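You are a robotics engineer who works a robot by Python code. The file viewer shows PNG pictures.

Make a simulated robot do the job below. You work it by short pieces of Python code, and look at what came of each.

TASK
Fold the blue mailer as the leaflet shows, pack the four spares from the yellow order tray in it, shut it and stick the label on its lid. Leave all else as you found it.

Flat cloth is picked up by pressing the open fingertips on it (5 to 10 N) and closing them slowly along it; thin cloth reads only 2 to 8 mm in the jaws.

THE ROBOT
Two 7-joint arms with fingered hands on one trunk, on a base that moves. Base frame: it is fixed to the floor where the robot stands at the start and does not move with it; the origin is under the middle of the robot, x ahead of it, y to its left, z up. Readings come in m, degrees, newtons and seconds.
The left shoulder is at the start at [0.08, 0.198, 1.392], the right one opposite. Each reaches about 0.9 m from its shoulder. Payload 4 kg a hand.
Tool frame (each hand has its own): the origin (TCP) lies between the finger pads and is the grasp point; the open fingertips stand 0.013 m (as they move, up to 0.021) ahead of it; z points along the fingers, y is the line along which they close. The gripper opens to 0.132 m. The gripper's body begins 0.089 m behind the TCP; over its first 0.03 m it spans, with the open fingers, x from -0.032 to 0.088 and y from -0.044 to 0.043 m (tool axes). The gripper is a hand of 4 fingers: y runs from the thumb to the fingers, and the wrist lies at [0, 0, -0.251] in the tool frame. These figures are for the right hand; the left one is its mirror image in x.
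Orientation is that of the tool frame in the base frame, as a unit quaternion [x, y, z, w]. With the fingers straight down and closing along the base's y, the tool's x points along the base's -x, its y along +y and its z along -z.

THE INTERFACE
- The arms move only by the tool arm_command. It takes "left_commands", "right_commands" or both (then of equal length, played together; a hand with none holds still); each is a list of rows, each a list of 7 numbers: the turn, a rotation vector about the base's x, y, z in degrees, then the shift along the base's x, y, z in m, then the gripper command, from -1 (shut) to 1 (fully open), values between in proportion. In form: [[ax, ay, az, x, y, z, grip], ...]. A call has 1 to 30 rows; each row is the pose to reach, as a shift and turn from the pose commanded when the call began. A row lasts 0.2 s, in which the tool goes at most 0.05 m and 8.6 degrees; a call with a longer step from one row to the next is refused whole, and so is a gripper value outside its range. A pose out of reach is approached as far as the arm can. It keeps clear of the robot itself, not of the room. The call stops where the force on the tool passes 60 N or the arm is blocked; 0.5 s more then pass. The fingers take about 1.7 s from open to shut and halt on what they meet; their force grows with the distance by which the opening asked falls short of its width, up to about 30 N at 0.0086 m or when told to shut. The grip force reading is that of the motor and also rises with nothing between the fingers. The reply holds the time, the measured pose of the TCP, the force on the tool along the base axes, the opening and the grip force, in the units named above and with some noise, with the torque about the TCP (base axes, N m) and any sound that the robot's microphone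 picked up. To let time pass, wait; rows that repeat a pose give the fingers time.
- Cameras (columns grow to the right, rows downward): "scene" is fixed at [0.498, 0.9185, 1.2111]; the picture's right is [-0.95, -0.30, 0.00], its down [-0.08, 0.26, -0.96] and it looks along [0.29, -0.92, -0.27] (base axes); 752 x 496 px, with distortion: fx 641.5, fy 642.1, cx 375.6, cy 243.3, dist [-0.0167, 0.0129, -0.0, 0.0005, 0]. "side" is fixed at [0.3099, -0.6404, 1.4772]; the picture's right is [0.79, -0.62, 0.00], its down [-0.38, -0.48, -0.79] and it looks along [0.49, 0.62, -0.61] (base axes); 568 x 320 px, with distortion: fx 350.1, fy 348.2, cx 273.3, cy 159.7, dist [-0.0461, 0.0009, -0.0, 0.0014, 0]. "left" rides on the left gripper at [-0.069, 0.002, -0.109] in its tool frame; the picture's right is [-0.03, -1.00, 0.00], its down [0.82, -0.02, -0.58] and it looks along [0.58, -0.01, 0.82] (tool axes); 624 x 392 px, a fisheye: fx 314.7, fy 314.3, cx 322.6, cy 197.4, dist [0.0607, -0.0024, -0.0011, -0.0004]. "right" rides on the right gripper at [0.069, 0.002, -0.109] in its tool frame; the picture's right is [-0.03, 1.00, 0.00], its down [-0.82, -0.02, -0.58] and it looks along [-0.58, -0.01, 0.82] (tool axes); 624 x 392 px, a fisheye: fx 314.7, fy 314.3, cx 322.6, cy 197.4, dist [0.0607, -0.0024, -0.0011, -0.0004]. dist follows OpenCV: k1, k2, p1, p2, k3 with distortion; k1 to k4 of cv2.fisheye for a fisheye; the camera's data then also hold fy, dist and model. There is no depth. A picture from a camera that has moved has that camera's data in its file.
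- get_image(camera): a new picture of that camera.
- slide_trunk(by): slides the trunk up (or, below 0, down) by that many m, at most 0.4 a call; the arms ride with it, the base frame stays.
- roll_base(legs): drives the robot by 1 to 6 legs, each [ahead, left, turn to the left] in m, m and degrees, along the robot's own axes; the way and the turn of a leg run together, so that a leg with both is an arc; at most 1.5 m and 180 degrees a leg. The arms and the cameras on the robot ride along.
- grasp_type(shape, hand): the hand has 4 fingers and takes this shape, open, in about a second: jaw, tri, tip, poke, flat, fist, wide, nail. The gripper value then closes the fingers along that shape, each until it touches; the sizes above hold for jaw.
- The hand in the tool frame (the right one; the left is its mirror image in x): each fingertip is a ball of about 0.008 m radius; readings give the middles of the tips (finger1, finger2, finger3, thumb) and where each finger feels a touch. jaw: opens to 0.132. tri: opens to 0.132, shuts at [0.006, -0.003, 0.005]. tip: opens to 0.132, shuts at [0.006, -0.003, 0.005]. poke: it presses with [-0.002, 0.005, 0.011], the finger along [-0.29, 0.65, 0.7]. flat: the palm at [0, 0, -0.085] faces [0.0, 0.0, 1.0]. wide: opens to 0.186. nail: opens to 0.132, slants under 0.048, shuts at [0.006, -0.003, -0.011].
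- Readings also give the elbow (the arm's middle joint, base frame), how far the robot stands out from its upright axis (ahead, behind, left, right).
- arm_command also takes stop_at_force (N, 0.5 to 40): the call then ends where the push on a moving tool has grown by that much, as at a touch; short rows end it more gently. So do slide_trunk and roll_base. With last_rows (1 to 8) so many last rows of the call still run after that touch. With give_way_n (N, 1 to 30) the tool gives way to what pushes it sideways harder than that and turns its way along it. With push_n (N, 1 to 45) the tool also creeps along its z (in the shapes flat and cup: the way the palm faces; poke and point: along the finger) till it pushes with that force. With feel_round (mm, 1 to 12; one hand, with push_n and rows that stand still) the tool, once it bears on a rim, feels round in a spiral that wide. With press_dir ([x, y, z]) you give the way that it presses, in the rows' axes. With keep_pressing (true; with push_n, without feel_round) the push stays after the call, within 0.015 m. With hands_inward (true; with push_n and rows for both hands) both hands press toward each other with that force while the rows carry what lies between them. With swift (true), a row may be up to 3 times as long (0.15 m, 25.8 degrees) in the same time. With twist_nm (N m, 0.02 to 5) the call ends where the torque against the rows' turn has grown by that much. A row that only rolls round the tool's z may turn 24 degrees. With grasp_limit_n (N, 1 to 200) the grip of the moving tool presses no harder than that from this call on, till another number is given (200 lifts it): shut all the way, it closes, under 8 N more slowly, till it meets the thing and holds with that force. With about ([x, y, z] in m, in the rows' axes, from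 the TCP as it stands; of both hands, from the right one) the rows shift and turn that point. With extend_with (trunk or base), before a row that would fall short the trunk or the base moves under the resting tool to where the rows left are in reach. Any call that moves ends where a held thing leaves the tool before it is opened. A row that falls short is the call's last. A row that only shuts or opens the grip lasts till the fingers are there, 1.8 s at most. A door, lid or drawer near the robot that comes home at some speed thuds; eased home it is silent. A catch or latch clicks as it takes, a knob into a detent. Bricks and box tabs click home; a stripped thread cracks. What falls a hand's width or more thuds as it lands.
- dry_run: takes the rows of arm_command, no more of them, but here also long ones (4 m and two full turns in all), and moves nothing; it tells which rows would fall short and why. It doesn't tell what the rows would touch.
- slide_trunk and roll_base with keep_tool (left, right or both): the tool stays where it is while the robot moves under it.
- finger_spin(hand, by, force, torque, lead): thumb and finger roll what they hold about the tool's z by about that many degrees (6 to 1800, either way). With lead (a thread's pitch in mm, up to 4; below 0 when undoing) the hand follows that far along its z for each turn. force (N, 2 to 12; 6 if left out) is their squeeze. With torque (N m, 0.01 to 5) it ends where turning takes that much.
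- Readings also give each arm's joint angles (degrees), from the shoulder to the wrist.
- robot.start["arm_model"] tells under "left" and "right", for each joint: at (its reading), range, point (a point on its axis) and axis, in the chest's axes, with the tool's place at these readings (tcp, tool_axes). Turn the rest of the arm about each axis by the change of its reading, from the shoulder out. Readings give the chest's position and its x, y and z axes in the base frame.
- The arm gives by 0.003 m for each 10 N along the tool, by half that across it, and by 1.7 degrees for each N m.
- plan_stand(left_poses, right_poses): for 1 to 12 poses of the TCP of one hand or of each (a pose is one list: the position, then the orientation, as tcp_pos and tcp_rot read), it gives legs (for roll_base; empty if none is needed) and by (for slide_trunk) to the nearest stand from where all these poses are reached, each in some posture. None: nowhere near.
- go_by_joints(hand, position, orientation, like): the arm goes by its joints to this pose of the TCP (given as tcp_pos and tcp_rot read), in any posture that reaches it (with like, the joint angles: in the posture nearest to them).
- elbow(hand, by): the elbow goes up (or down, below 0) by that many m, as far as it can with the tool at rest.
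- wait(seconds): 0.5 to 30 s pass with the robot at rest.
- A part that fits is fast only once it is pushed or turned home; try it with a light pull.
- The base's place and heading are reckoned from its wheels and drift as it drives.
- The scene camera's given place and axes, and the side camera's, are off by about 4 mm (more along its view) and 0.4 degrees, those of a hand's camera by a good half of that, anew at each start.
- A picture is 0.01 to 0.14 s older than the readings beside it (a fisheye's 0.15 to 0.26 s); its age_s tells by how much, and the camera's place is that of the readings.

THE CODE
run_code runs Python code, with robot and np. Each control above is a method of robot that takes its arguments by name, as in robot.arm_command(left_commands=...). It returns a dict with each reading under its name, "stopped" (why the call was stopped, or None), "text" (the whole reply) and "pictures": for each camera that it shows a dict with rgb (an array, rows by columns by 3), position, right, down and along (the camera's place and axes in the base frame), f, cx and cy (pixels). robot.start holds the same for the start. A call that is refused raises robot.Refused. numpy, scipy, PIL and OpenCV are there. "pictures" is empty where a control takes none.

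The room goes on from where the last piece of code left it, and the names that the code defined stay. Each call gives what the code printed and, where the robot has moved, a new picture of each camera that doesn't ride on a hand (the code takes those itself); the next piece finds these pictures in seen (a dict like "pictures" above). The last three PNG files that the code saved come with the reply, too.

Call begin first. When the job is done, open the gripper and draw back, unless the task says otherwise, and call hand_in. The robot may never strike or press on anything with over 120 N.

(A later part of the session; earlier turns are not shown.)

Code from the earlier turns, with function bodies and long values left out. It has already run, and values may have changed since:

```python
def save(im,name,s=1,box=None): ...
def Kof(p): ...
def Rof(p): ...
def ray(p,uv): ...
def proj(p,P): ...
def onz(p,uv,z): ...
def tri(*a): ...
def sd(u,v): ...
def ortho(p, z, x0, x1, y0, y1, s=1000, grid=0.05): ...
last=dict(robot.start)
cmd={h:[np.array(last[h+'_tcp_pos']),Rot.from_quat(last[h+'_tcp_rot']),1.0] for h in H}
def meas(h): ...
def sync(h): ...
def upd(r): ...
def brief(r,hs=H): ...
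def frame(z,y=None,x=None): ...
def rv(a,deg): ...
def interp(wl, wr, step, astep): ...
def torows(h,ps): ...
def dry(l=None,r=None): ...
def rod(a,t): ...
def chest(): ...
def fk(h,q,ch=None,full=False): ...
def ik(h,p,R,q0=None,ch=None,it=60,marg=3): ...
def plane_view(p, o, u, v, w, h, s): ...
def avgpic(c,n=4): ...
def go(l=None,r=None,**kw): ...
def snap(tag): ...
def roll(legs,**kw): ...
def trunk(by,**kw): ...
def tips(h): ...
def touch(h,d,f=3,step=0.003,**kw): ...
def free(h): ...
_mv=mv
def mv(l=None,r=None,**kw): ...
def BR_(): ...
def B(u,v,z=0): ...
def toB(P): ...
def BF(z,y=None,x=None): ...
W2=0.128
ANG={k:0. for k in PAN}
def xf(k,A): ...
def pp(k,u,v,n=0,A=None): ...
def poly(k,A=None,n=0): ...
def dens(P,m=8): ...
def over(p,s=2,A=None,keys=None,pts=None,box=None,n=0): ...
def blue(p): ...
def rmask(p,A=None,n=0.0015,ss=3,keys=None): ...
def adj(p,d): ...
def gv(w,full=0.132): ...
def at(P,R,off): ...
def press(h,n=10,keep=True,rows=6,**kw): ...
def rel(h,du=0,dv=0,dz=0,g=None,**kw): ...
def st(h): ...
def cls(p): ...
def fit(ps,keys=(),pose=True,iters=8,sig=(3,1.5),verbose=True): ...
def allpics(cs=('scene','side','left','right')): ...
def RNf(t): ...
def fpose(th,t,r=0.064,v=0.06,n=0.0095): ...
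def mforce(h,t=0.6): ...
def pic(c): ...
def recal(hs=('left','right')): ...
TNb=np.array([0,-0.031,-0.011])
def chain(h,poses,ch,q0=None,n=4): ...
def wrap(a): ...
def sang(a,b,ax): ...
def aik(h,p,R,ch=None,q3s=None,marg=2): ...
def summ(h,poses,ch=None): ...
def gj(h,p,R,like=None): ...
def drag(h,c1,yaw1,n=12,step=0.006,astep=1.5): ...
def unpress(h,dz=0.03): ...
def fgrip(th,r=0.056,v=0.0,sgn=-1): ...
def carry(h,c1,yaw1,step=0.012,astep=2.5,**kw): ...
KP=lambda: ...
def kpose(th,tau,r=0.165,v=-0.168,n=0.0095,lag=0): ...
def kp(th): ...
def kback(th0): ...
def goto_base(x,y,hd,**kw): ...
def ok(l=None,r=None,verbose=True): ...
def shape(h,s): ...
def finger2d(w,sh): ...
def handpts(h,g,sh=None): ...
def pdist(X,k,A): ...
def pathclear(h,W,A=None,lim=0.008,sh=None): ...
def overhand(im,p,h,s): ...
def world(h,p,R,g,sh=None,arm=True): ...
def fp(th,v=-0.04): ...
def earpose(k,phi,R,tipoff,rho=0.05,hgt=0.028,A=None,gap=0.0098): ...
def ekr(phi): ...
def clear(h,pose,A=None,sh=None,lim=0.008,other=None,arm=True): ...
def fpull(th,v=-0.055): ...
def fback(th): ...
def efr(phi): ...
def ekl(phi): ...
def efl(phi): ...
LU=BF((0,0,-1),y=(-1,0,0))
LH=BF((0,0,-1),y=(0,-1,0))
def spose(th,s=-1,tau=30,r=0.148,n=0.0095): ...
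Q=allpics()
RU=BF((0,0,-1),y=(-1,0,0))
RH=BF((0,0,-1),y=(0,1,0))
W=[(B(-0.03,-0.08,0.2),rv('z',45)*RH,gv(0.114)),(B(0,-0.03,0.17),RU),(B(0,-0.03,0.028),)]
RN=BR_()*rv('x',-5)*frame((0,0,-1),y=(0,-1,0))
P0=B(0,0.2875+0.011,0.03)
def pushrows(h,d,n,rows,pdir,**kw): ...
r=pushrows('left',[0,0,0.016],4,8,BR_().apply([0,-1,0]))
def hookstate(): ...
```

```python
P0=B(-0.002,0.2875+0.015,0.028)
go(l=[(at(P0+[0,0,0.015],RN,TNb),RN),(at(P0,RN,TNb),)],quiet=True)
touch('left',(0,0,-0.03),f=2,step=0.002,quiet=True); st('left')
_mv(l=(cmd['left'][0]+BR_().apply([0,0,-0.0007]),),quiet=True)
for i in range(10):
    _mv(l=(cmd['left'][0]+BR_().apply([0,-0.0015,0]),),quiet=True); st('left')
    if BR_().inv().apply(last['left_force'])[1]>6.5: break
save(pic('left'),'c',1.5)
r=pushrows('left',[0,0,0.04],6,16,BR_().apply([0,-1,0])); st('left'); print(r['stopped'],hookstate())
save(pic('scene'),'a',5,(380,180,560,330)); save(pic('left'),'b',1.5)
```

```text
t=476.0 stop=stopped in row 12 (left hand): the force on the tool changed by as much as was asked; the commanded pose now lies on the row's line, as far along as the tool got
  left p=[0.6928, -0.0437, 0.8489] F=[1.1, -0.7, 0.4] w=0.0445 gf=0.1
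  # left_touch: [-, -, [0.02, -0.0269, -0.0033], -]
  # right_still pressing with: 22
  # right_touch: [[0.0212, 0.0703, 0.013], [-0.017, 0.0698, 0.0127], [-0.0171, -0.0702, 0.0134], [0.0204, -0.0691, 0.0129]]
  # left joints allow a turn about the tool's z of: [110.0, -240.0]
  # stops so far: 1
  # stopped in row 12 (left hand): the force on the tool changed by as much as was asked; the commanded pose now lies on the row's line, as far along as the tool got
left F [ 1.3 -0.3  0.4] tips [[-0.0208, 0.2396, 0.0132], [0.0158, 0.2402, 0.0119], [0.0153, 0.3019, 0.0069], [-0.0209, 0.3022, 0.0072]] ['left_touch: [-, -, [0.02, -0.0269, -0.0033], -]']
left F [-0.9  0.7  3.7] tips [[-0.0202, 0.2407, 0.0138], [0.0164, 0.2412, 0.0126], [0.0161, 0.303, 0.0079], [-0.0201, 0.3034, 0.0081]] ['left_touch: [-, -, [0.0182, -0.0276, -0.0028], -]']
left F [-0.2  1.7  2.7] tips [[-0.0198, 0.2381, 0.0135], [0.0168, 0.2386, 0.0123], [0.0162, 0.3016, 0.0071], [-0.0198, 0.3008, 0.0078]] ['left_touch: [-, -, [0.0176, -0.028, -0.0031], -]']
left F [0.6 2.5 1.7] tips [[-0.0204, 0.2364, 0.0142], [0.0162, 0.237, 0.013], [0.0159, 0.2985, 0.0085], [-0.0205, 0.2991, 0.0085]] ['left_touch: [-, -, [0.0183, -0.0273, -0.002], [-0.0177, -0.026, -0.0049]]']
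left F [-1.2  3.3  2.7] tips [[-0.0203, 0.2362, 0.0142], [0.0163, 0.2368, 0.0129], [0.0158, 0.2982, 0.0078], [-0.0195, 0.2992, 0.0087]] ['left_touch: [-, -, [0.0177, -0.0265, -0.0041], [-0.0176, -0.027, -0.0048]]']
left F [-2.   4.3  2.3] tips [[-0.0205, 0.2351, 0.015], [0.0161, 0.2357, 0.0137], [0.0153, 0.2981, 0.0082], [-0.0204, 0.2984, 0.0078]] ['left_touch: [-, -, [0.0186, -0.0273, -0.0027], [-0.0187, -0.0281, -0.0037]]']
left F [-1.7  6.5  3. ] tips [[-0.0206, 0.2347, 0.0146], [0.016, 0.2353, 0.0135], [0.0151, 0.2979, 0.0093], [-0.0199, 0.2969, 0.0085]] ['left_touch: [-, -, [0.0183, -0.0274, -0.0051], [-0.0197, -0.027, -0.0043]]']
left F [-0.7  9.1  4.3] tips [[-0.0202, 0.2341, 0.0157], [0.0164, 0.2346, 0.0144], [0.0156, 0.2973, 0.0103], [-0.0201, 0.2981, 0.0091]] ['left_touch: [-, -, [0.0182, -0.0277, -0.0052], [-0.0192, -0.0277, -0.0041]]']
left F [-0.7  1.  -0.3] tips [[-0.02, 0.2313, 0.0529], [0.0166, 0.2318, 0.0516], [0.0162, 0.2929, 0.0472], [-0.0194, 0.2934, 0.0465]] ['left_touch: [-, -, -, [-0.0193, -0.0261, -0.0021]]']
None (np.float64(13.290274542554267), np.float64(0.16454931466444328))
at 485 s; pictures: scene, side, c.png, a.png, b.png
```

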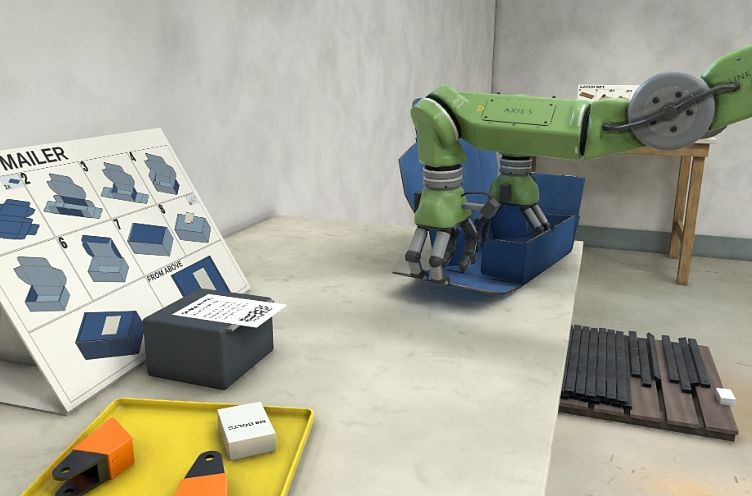

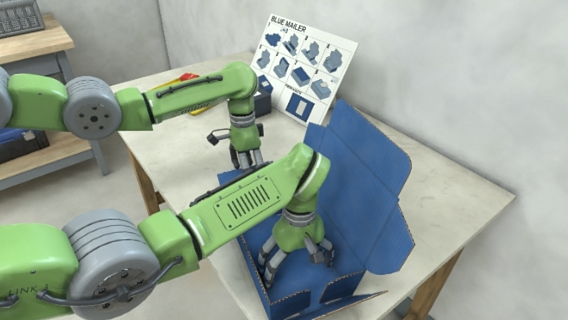

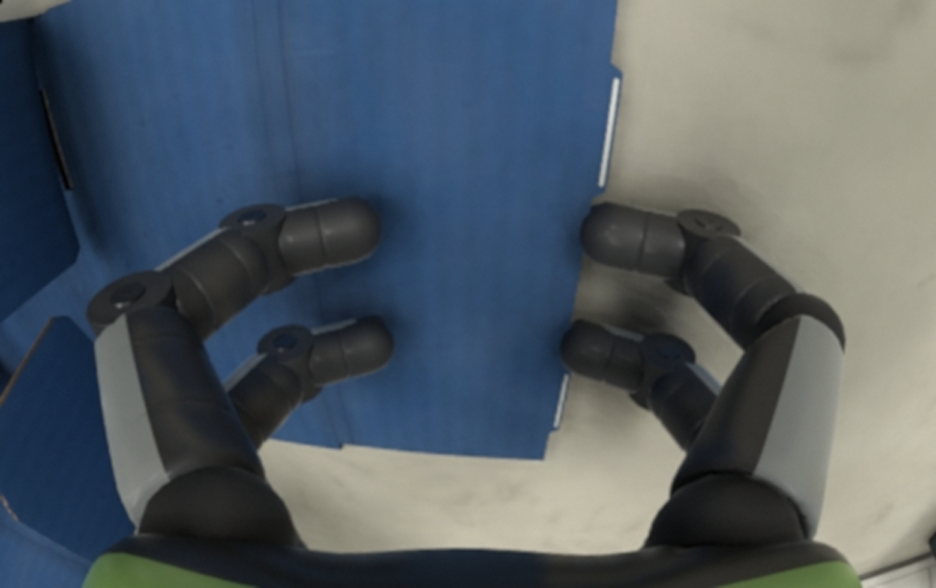

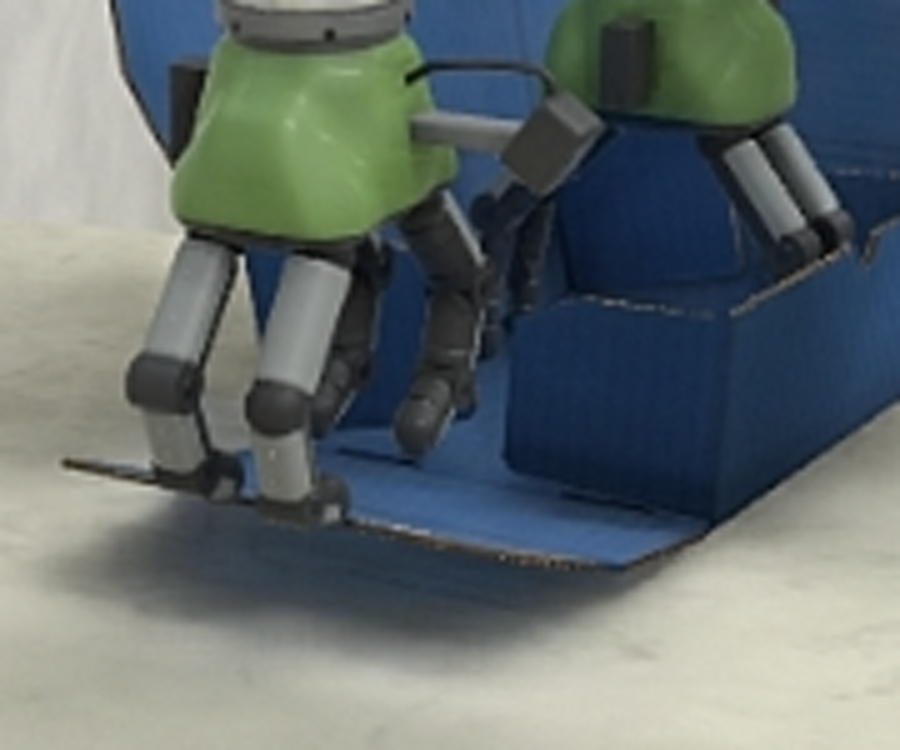

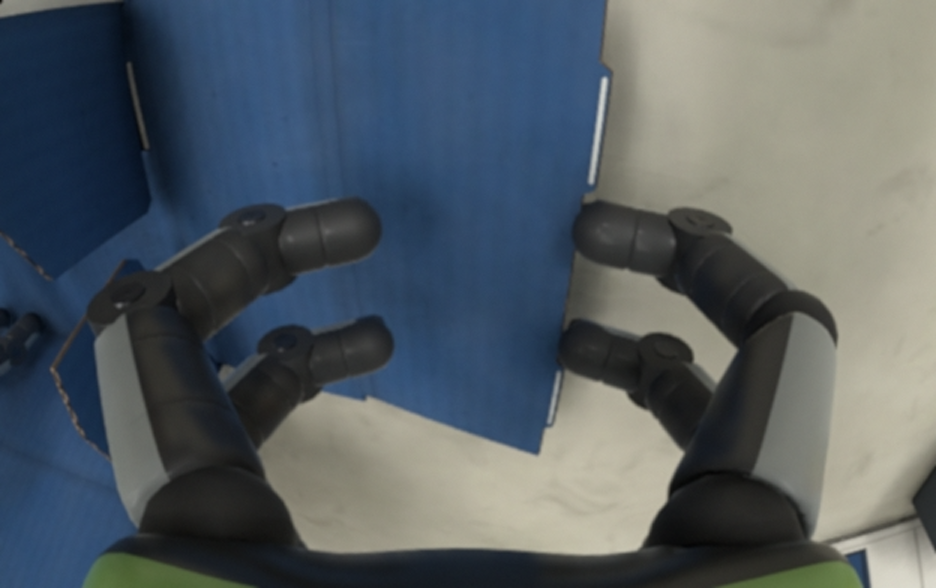

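```python
def hp(th,r,t=5):
    a=np.radians(th); R=BR_()*rv('x',-t)*frame((0,0,-1),y=(0,-1,0))
    return (at(B(-0.002,W2+0.005+r*np.cos(a),0.009+r*np.sin(a)),R,TNb),R)
for th,r_ in ((14.5,0.160),(20,0.158),(28,0.156),(38,0.155),(50,0.154)):
    _mv(l=hp(th,r_),step=0.004,quiet=True); print(th,end=' '); F=mforce('left')
    if 'left_touch' not in last['text'] or np.linalg.norm(F)>10: break
save(pic('scene'),'a',5,(380,150,560,330)); save(pic('left'),'b',1.5)
```

```text
14.5 left meanF [ 0.44 -0.06  0.01] []
at 486 s; pictures: scene, side, a.png, b.png
```

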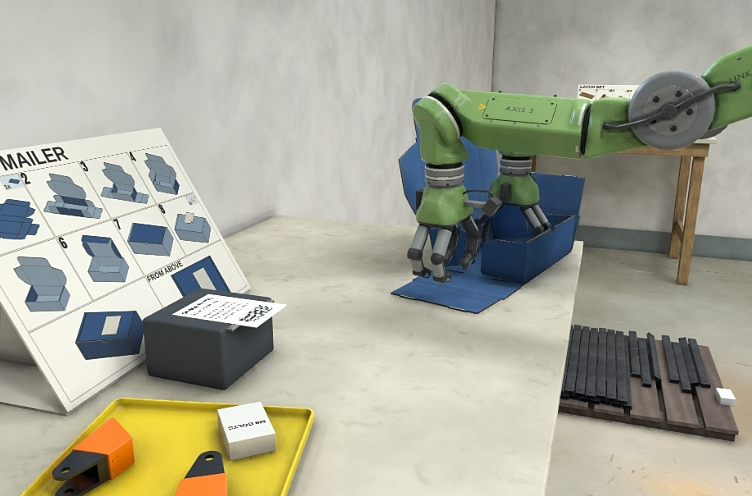

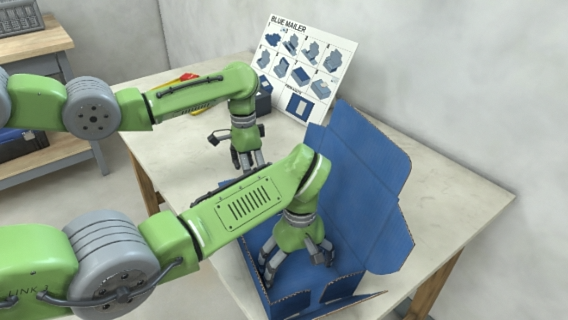

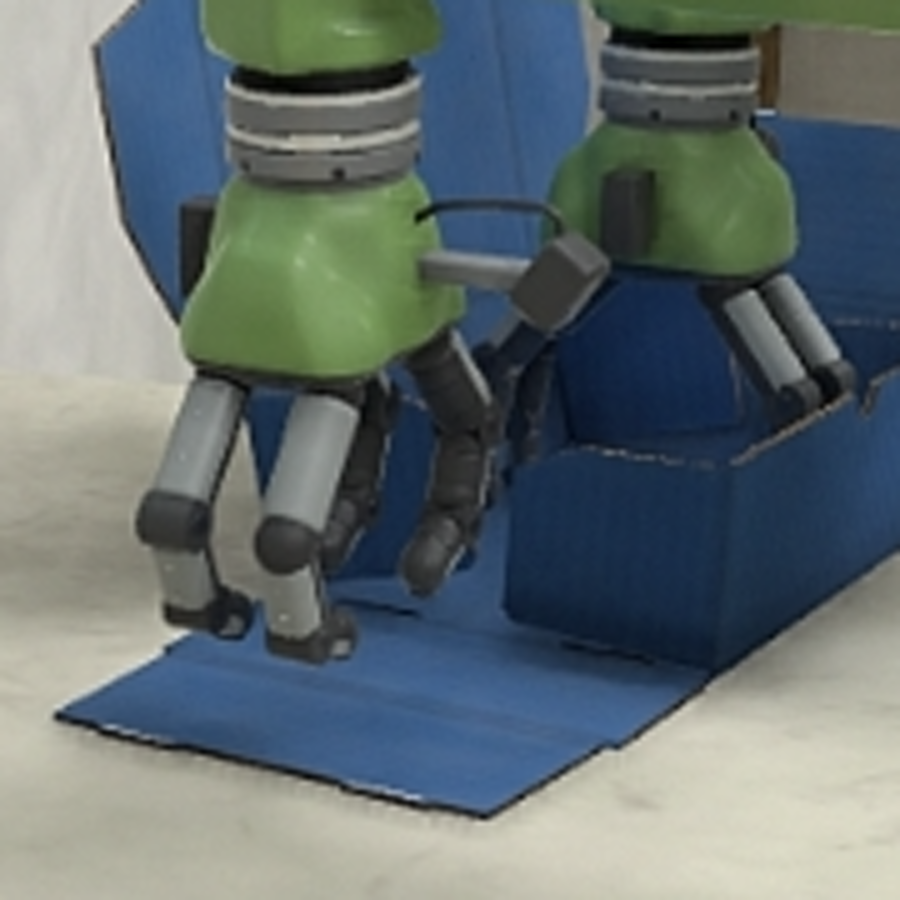

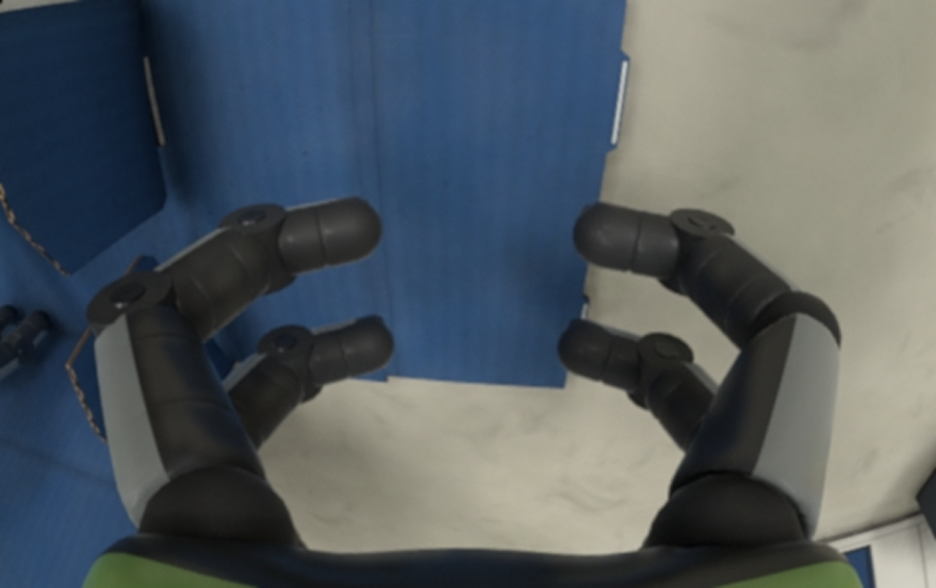

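```python
sync('left')
P0=B(-0.001,0.2875+0.016,0.026)
go(l=[(at(P0+[0,0,0.02],RN,TNb),RN),(at(P0,RN,TNb),)],quiet=True)
touch('left',(0,0,-0.03),f=2,step=0.002,quiet=True); st('left')
_mv(l=(cmd['left'][0]+BR_().apply([0,0,-0.0005]),),quiet=True)
for i in range(10):
    _mv(l=(cmd['left'][0]+BR_().apply([0,-0.0015,0]),),quiet=True); st('left')
    if BR_().inv().apply(last['left_force'])[1]>6: break
b0=toB(cmd['left'][0]); r0=0.1595
def hp2(th):
    a=np.radians(th); r=r0-np.interp(th,[0,5,15,30,50],[0,0.001,0.0035,0.007,0.011])
    return (B(b0[0],b0[1]-r0+r*np.cos(a),b0[2]+r*np.sin(a)),)
_mv(l=[hp2(t) for t in np.r_[1,2,3.5,5,np.arange(7,50,2.)]],step=0.02,quiet=True); mforce('left')
save(pic('scene'),'a',5,(380,150,560,330)); save(pic('left'),'b',1.5)
```

```text
t=489.7 stop=stopped in row 11 (left hand): the force on the tool changed by as much as was asked; the commanded pose now lies on the row's line, as far along as the tool got
  left p=[0.6958, -0.0415, 0.8504] F=[-0.4, -0.9, 1.1] w=0.0445 gf=0.1
  # right_still pressing with: 22
  # right_touch: [[0.019, 0.0702, 0.0131], [-0.0176, 0.0702, 0.0135], [-0.0183, -0.0694, 0.0139], -]
  # left joints allow a turn about the tool's z of: [110.0, -240.0]
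  # stops so far: 1
  # stopped in row 11 (left hand): the force on the tool changed by as much as was asked; the commanded pose now lies on the row's line, as far along as the tool got
left F [-0.1 -1.   1.1] tips [[-0.019, 0.2427, 0.0145], [0.0176, 0.2429, 0.0133], [0.0177, 0.304, 0.0092], [-0.018, 0.3055, 0.0085]] []
left F [0.6 0.1 0.1] tips [[-0.0191, 0.2403, 0.0135], [0.0175, 0.2405, 0.0123], [0.0174, 0.3037, 0.0067], [-0.018, 0.3031, 0.0075]] ['left_touch: [-, -, [0.0159, -0.0283, -0.0022], -]']
left F [ 0.7 -0.3  0. ] tips [[-0.0192, 0.2397, 0.0138], [0.0174, 0.2399, 0.0126], [0.0178, 0.3007, 0.008], [-0.0182, 0.3025, 0.0078]] ['left_touch: [-, -, [0.0164, -0.0267, -0.002], -]']
left F [ 0.2 -0.1  0.8] tips [[-0.0188, 0.237, 0.0136], [0.0178, 0.2372, 0.0124], [0.0182, 0.298, 0.0078], [-0.0178, 0.2998, 0.0076]] ['left_touch: [-, -, [0.0152, -0.0264, -0.0024], -]']
left F [-0.3  0.9  2.6] tips [[-0.0187, 0.2383, 0.0144], [0.0179, 0.2385, 0.0132], [0.018, 0.3001, 0.0076], [-0.0176, 0.3011, 0.0084]] ['left_touch: [-, -, [0.0175, -0.0271, -0.0025], [-0.018, -0.0261, -0.0061]]']
left F [-0.4  3.4  3.2] tips [[-0.0188, 0.2364, 0.0141], [0.0178, 0.2365, 0.0132], [0.0184, 0.299, 0.0079], [-0.0183, 0.2996, 0.0083]] ['left_touch: [-, -, [0.0173, -0.0278, -0.0027], [-0.0175, -0.0274, -0.0045]]']
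left F [-0.5  4.6  2.7] tips [[-0.0189, 0.2359, 0.0138], [0.0177, 0.236, 0.0128], [0.0178, 0.2987, 0.0085], [-0.0183, 0.2991, 0.0081]] ['left_touch: [-, -, [0.0184, -0.0274, -0.005], [-0.0179, -0.0271, -0.0046]]']
left F [-1.   7.7  3.5] tips [[-0.019, 0.2349, 0.0152], [0.0176, 0.235, 0.0142], [0.0177, 0.2977, 0.01], [-0.0184, 0.2981, 0.0095]] ['left_touch: [-, -, [0.0179, -0.0278, -0.0053], [-0.0178, -0.0273, -0.0038]]']
left meanF [-0.19  0.28 -0.04] []
at 501 s; pictures: scene, side, a.png, b.png
```

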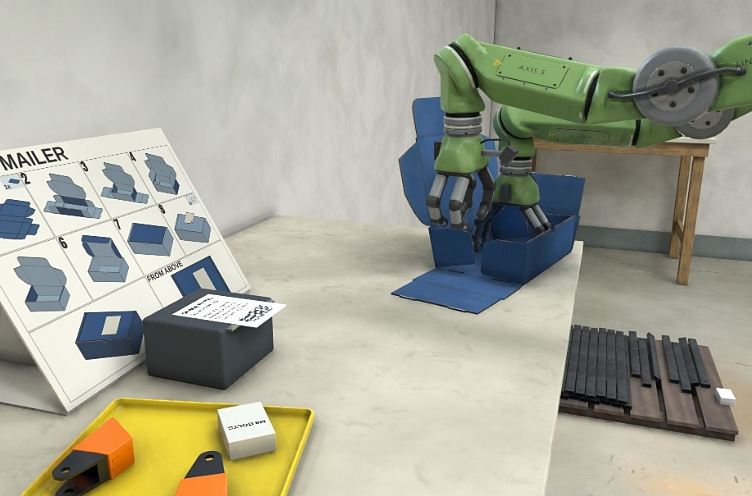

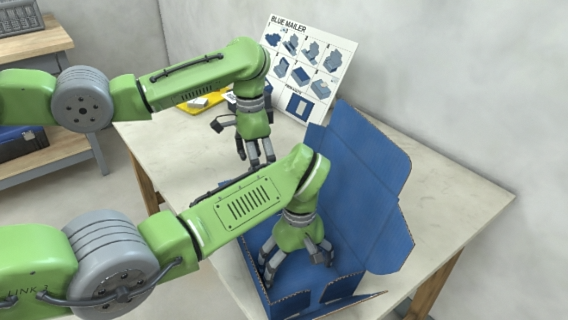

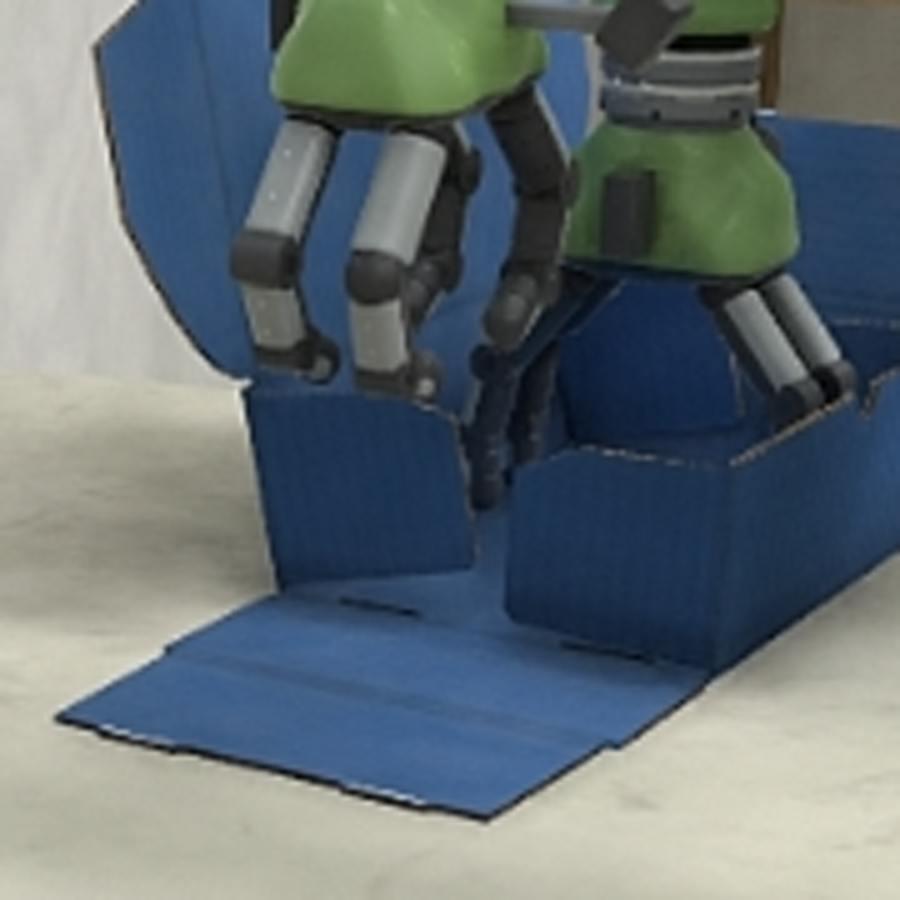

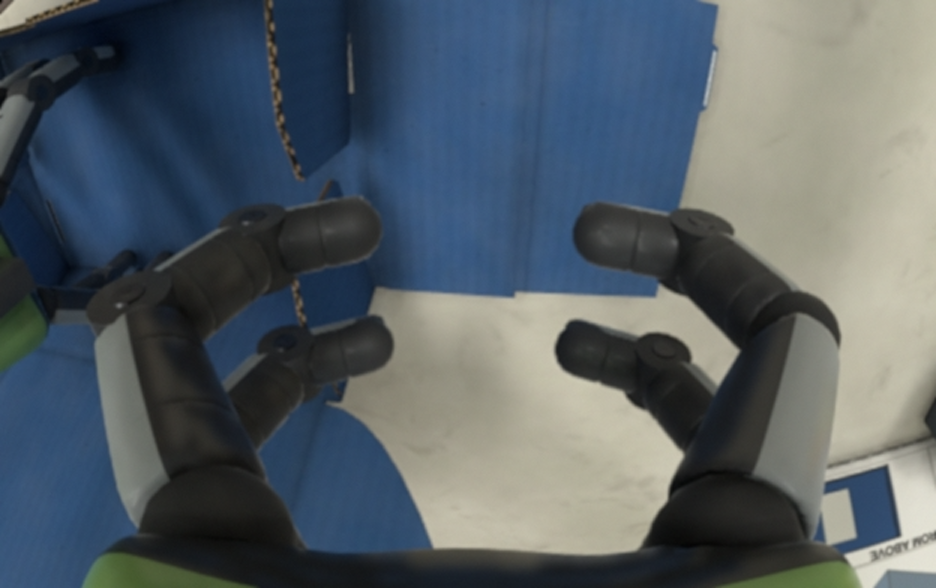

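```python
sync('left')
def sl(th,tau,r=0.148): return spose(th,s=1,tau=tau,r=r)
s0=sl(12,45,r=0.195)
go(l=[(cmd['left'][0]+BR_().apply([0,0.06,0]),),(s0[0]+[0,0,0.04],s0[1])],quiet=True)
unpress('right',0.05)
RU=BF((0,0,-1),y=(-1,0,0))
go(r=[(B(0,-0.03,0.12),RU),(B(-0.0835,-0.04,0.13),RU,gv(0.04))],quiet=True)
Q=allpics(); fit([Q['left'],Q['right']],[]); save(over(Q['right'],1.5),'a');save(over(Q['left'],1.5),'b')
```

```text
fit {'x': 0.617, 'y': -0.2997, 'yaw': -17.8725} cost 300.6
at 507 s; pictures: scene, side, a.png, b.png
```

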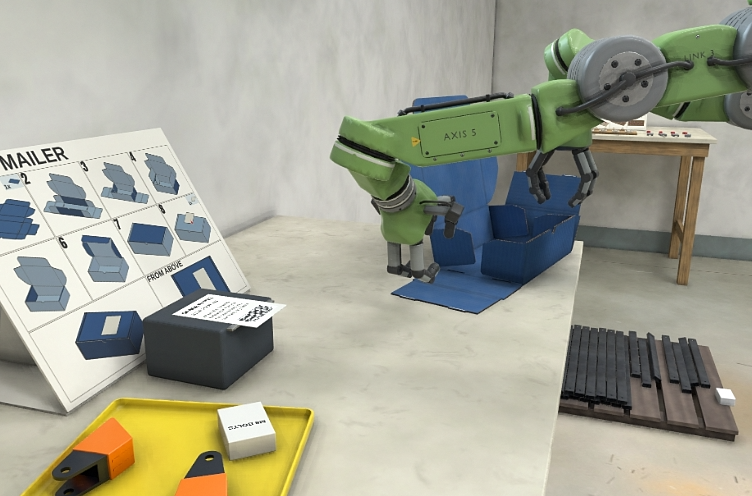

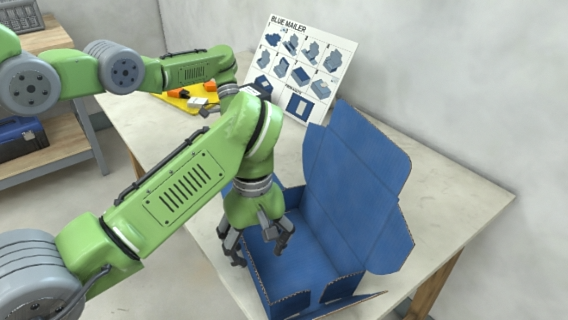

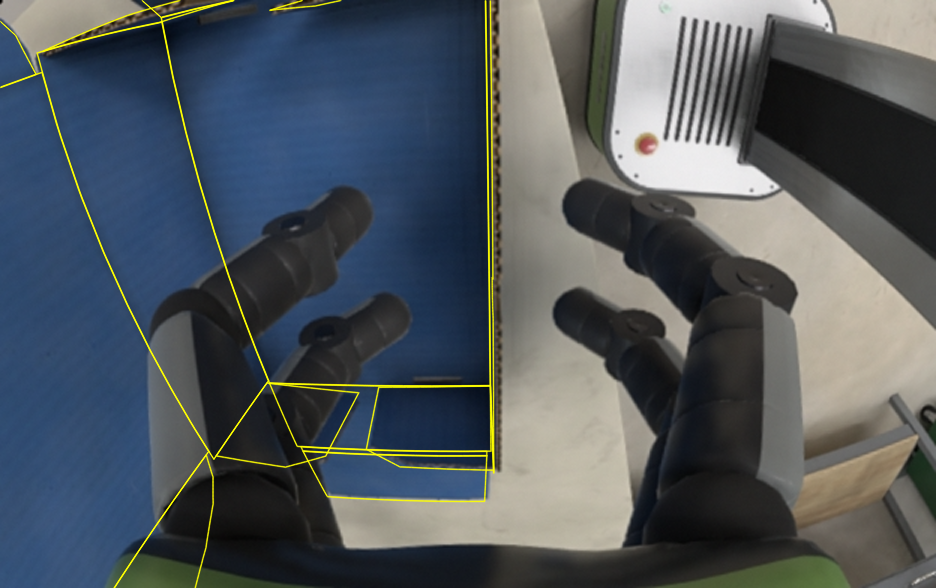

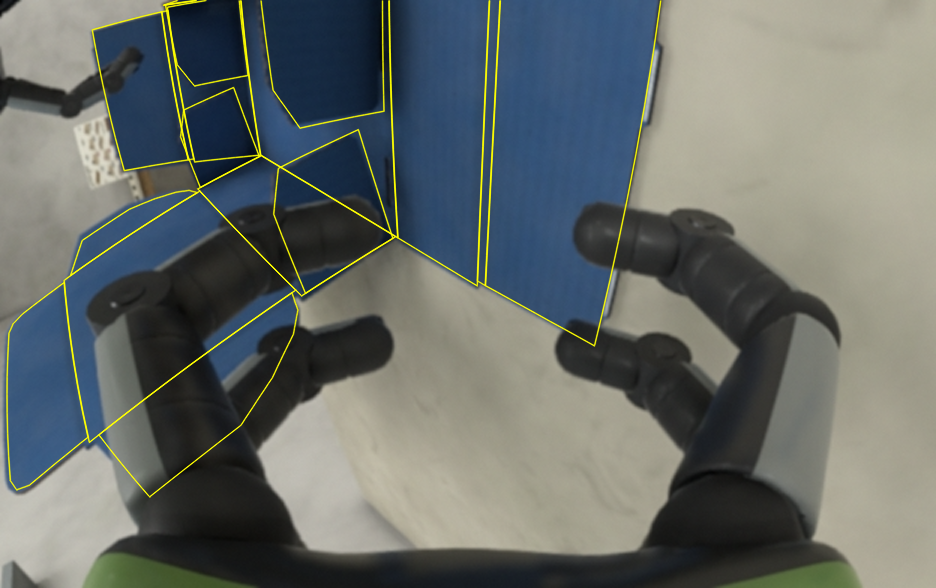

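```python
s1=sl(15,45); park=(s1[0]+BR_().apply([0,0.075,0]),s1[1],-0.3)
print(clear('left',park,lim=0.02))
go(l=[(park[0]+[0,0,0.04],park[1]),park],step=0.02,quiet=True); st('left')
RU=BF((0,0,-1),y=(-1,0,0))
go(r=(B(-0.0845,-0.04,0.061),RU),step=0.02,quiet=True)
mv(r=[(None,None,-1)]*2,grasp_limit_n=25); 
G0=[cmd['right'][0].copy(),cmd['right'][1]]
def tipbox(a):
    o=B(0,-W2,0); Rr=rv(BR_().apply([1,0,0]),a); return (o+Rr.apply(G0[0]-o),Rr*G0[1])
_mv(r=[tipbox(4),tipbox(8)],step=0.004,astep=1.5,quiet=True); mforce('right')
save(pic('scene'),'a',5,(360,180,560,330)); save(pic('left'),'b',1.5)
```

```text
{'dist-1/table': 10, 'mid-1/table': 14}
left F [ 0.7 -0.2  0.2] tips [[-0.0182, 0.3038, 0.0745], [0.0184, 0.3034, 0.0733], [0.0176, 0.3472, 0.03], [-0.0177, 0.3476, 0.0304]] []
t=512.0 stop=None
  right p=[0.5261, -0.3132, 0.9101] F=[0.5, -0.6, -0.1] w=0.0003 gf=25.1
  # left_mean force: [-0.09, -0.08, 0.05]
  # right_mean force: [-0.16, 0.04, 0.22]
  # right_touch: [[0.0182, 0.0021, 0.0032], [-0.0179, 0.0019, 0.0043], [-0.0175, -0.0006, 0.0043], [0.018, -0.0013, 0.0042]]
  # right joints allow a turn about the tool's z of: [300.0, -60.0]
  # stops so far: 1
right meanF [-0.22  0.   -0.34] ['right_touch: [[0.0184, 0.0016, 0.0049], [-0.0178, 0.0022, 0.0039], [-0.0197, 0.0001, 0.0037], [0.0183, -0.0005, 0.0039]]']
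at 514 s; pictures: scene, side, a.png, b.png
```

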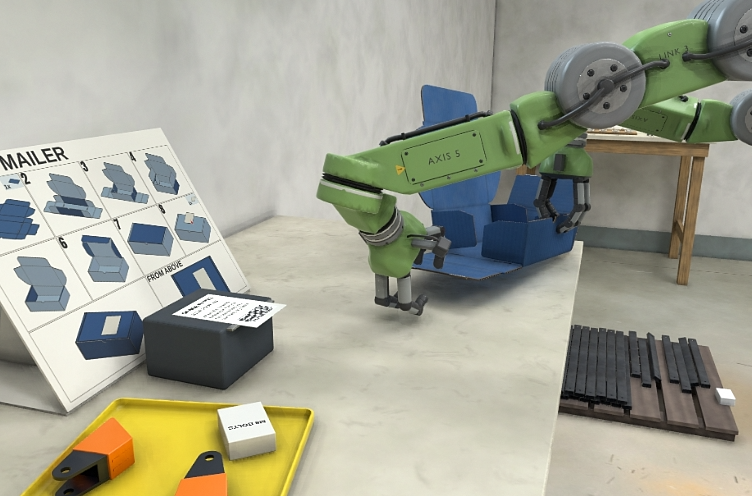

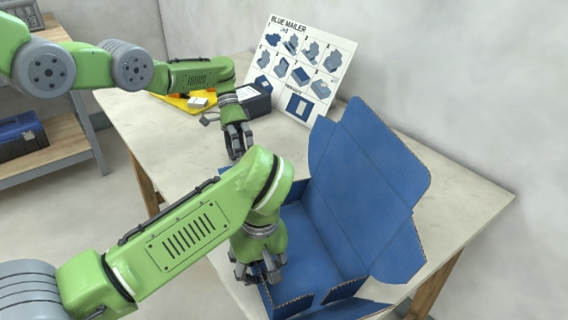

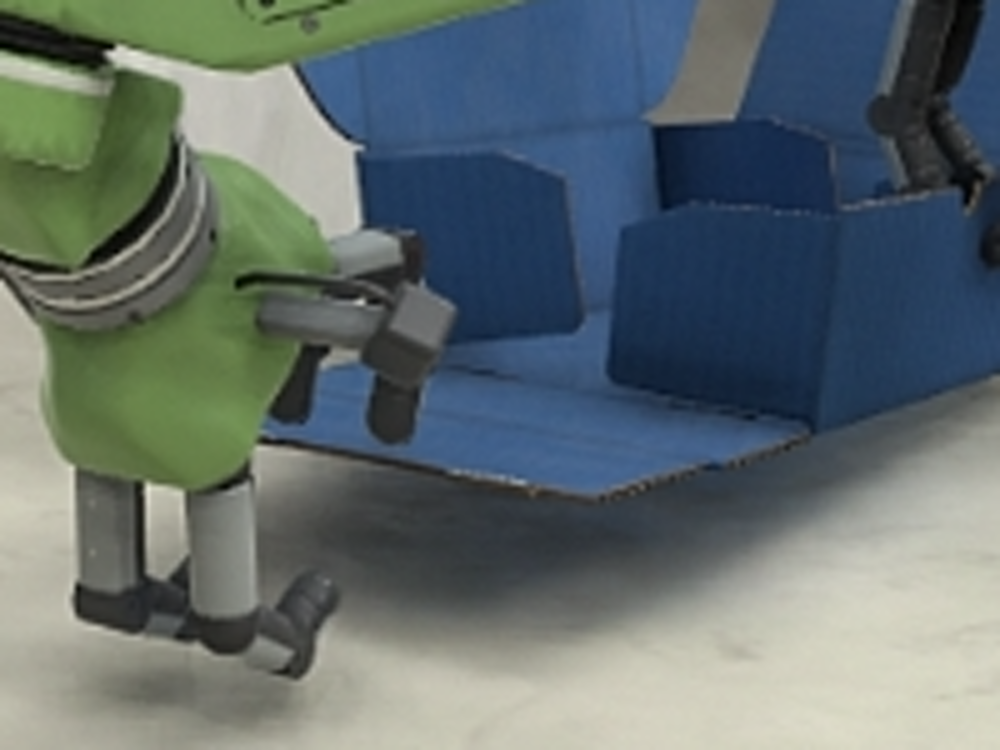

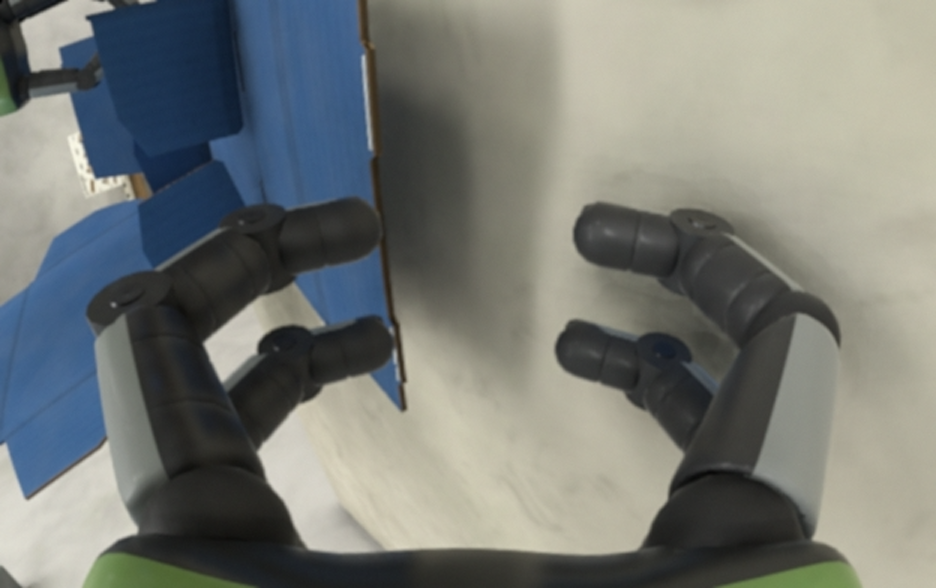

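```python
a=pic('left');s=pic('scene')
print(toB(tri((a,(404/1.5,409/1.5)),(s,(413,268)))[0]))
s2=sl(15,45,r=0.146)
mv(l=s2,step=0.008,stop_at_force=3); st('left')
_mv(r=[tipbox(4),tipbox(0)],step=0.004,astep=1.5,quiet=True); mforce('right'); mforce('left')
save(pic('scene'),'a',5,(360,180,560,330))
def slp(th): return sl(th,np.interp(th,[15,70],[45,30]),r=0.146)
print(ok(l=[slp(t) for t in (30,50,70,100)])); print(clear('left',slp(100),A={'SL':90,'PL':10,'IL':10}))
```

```text
[-0.0034  0.3416  0.0808]
t=517.8 stop=None
  left p=[0.6912, -0.0706, 0.8929] F=[0.3, 0.1, 0.0] w=0.0443 gf=0.1
  # right_touch: [[0.0179, 0.0023, 0.0038], [-0.0181, 0.0013, 0.0036], [-0.0187, -0.0016, 0.0044], [0.0183, -0.0007, 0.0038]]
  # left joints allow a turn about the tool's z of: [110.0, -250.0]
  # stops so far: 1
left F [0.3 0.2 0. ] tips [[-0.0181, 0.2269, 0.0732], [0.0185, 0.2266, 0.0721], [0.0179, 0.27, 0.0285], [-0.0174, 0.2705, 0.0288]] []
right meanF [-0.07  0.62 -0.11] ['right_touch: [[0.0186, 0.0014, 0.0037], [-0.0185, 0.0018, 0.0044], [-0.0178, -0.0006, 0.0034], [0.0177, -0.0011, 0.0041]]']
left meanF [ 0.04 -0.2  -0.66] ['left_touch: [-, -, [0.0185, -0.0236, -0.0144], -]']
True
{'tip-1/IL': -3, 'dist-1/IL': 4}
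at 521 s; pictures: scene, side, a.png
```

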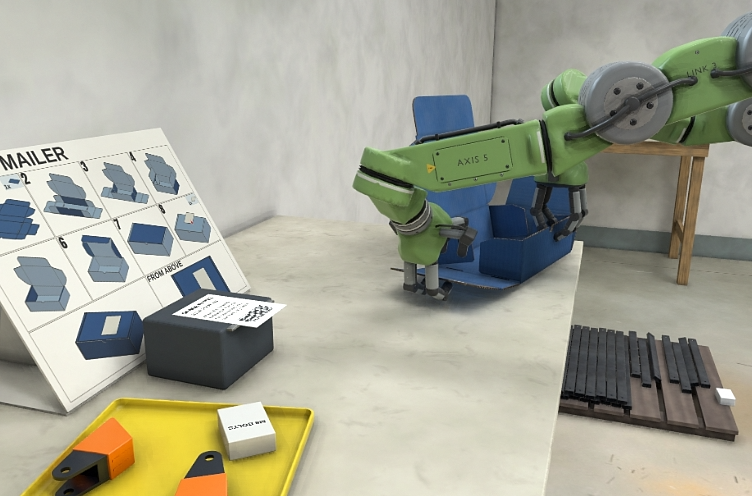

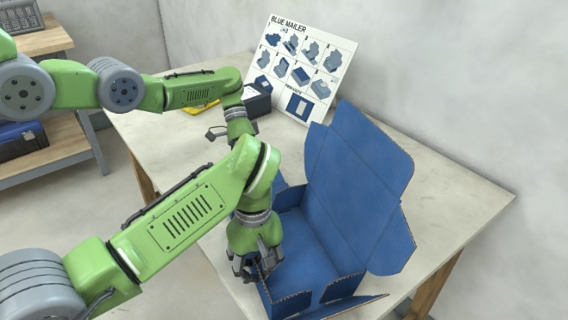

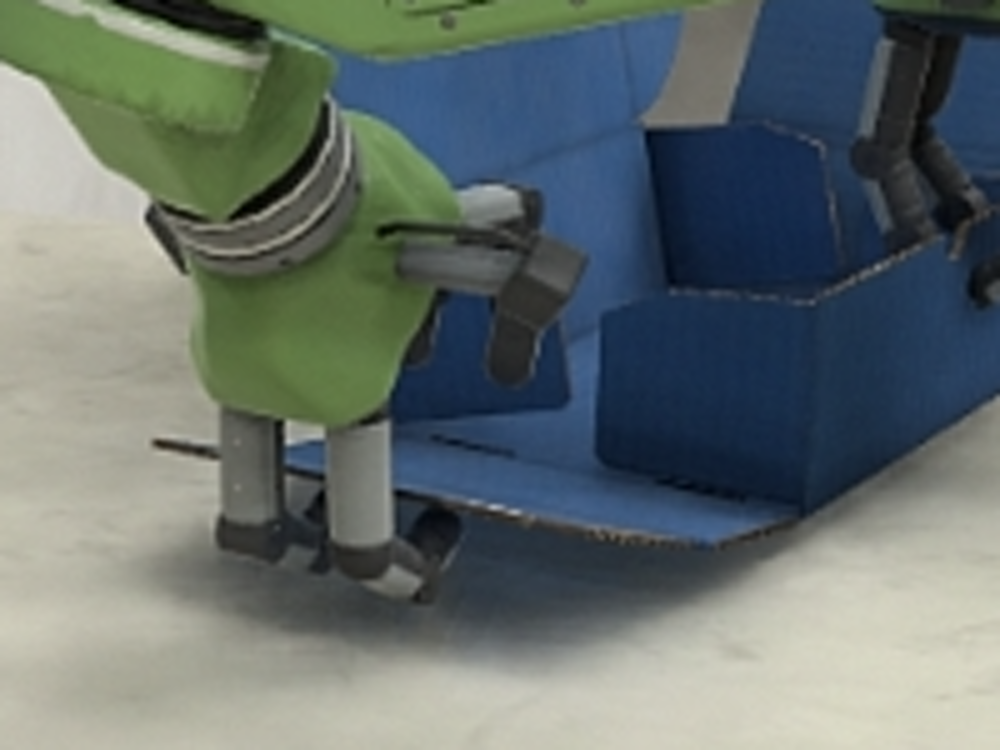

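```python
for th in (30,50,70,88,99):
    _mv(l=[slp(t) for t in np.linspace(th-10,th,3)],step=0.012,quiet=True); print(th,end=' '); F=mforce('left'); mforce('right')
    if np.linalg.norm(F)>6: break
save(pic('scene'),'a',4,(370,130,620,330)); save(pic('left'),'b',1.5); save(pic('right'),'c',1.5)
```

```text
30 left meanF [ 0.51  0.25 -1.01] ['left_touch: [-, -, [0.0178, -0.0241, -0.0122], [-0.0186, -0.0234, -0.0119]]']
right meanF [-0.01 -0.38  0.59] ['right_touch: [[0.0182, 0.0014, 0.0042], [-0.0181, 0.0016, 0.0041], [-0.0177, -0.0005, 0.0037], [0.0177, -0.0008, 0.0042]]']
50 left meanF [ 0.59  0.9  -1.29] ['left_touch: [-, -, [0.0182, -0.0238, -0.0103], [-0.0183, -0.0244, -0.0091]]']
right meanF [-0.02 -0.51  0.29] ['right_touch: [[0.018, 0.002, 0.0042], [-0.0186, 0.0012, 0.0047], [-0.0177, -0.0014, 0.0039], [0.0186, -0.0015, 0.0044]]']
70 left meanF [-0.02  0.58 -0.72] ['left_touch: [-, -, -, [-0.0197, -0.0253, -0.0048]]']
right meanF [-0.23 -0.66  0.14] ['right_touch: [[0.0179, 0.002, 0.004], [-0.0173, 0.0019, 0.0042], [-0.0182, -0.0012, 0.0038], [0.0178, -0.0009, 0.0036]]']
88 left meanF [0.13 0.78 0.45] ['left_touch: [-, -, -, [-0.0216, -0.026, -0.0005]]']
right meanF [-0.18 -0.54 -0.58] ['right_touch: [[0.0179, 0.0019, 0.0043], [-0.0186, 0.0018, 0.0049], [-0.0179, -0.002, 0.0041], [0.0182, -0.0012, 0.0044]]']
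99 left meanF [-0.5   1.3   0.49] ['left_touch: [-, -, -, [-0.0214, -0.0265, -0.001]]']
right meanF [-0.3  -1.   -0.43] ['right_touch: [[0.018, 0.0021, 0.0035], [-0.0179, 0.0022, 0.0043], [-0.0177, -0.0012, 0.0044], [0.0181, -0.001, 0.0037]]']
at 536 s; pictures: scene, side, a.png, b.png, c.png
```

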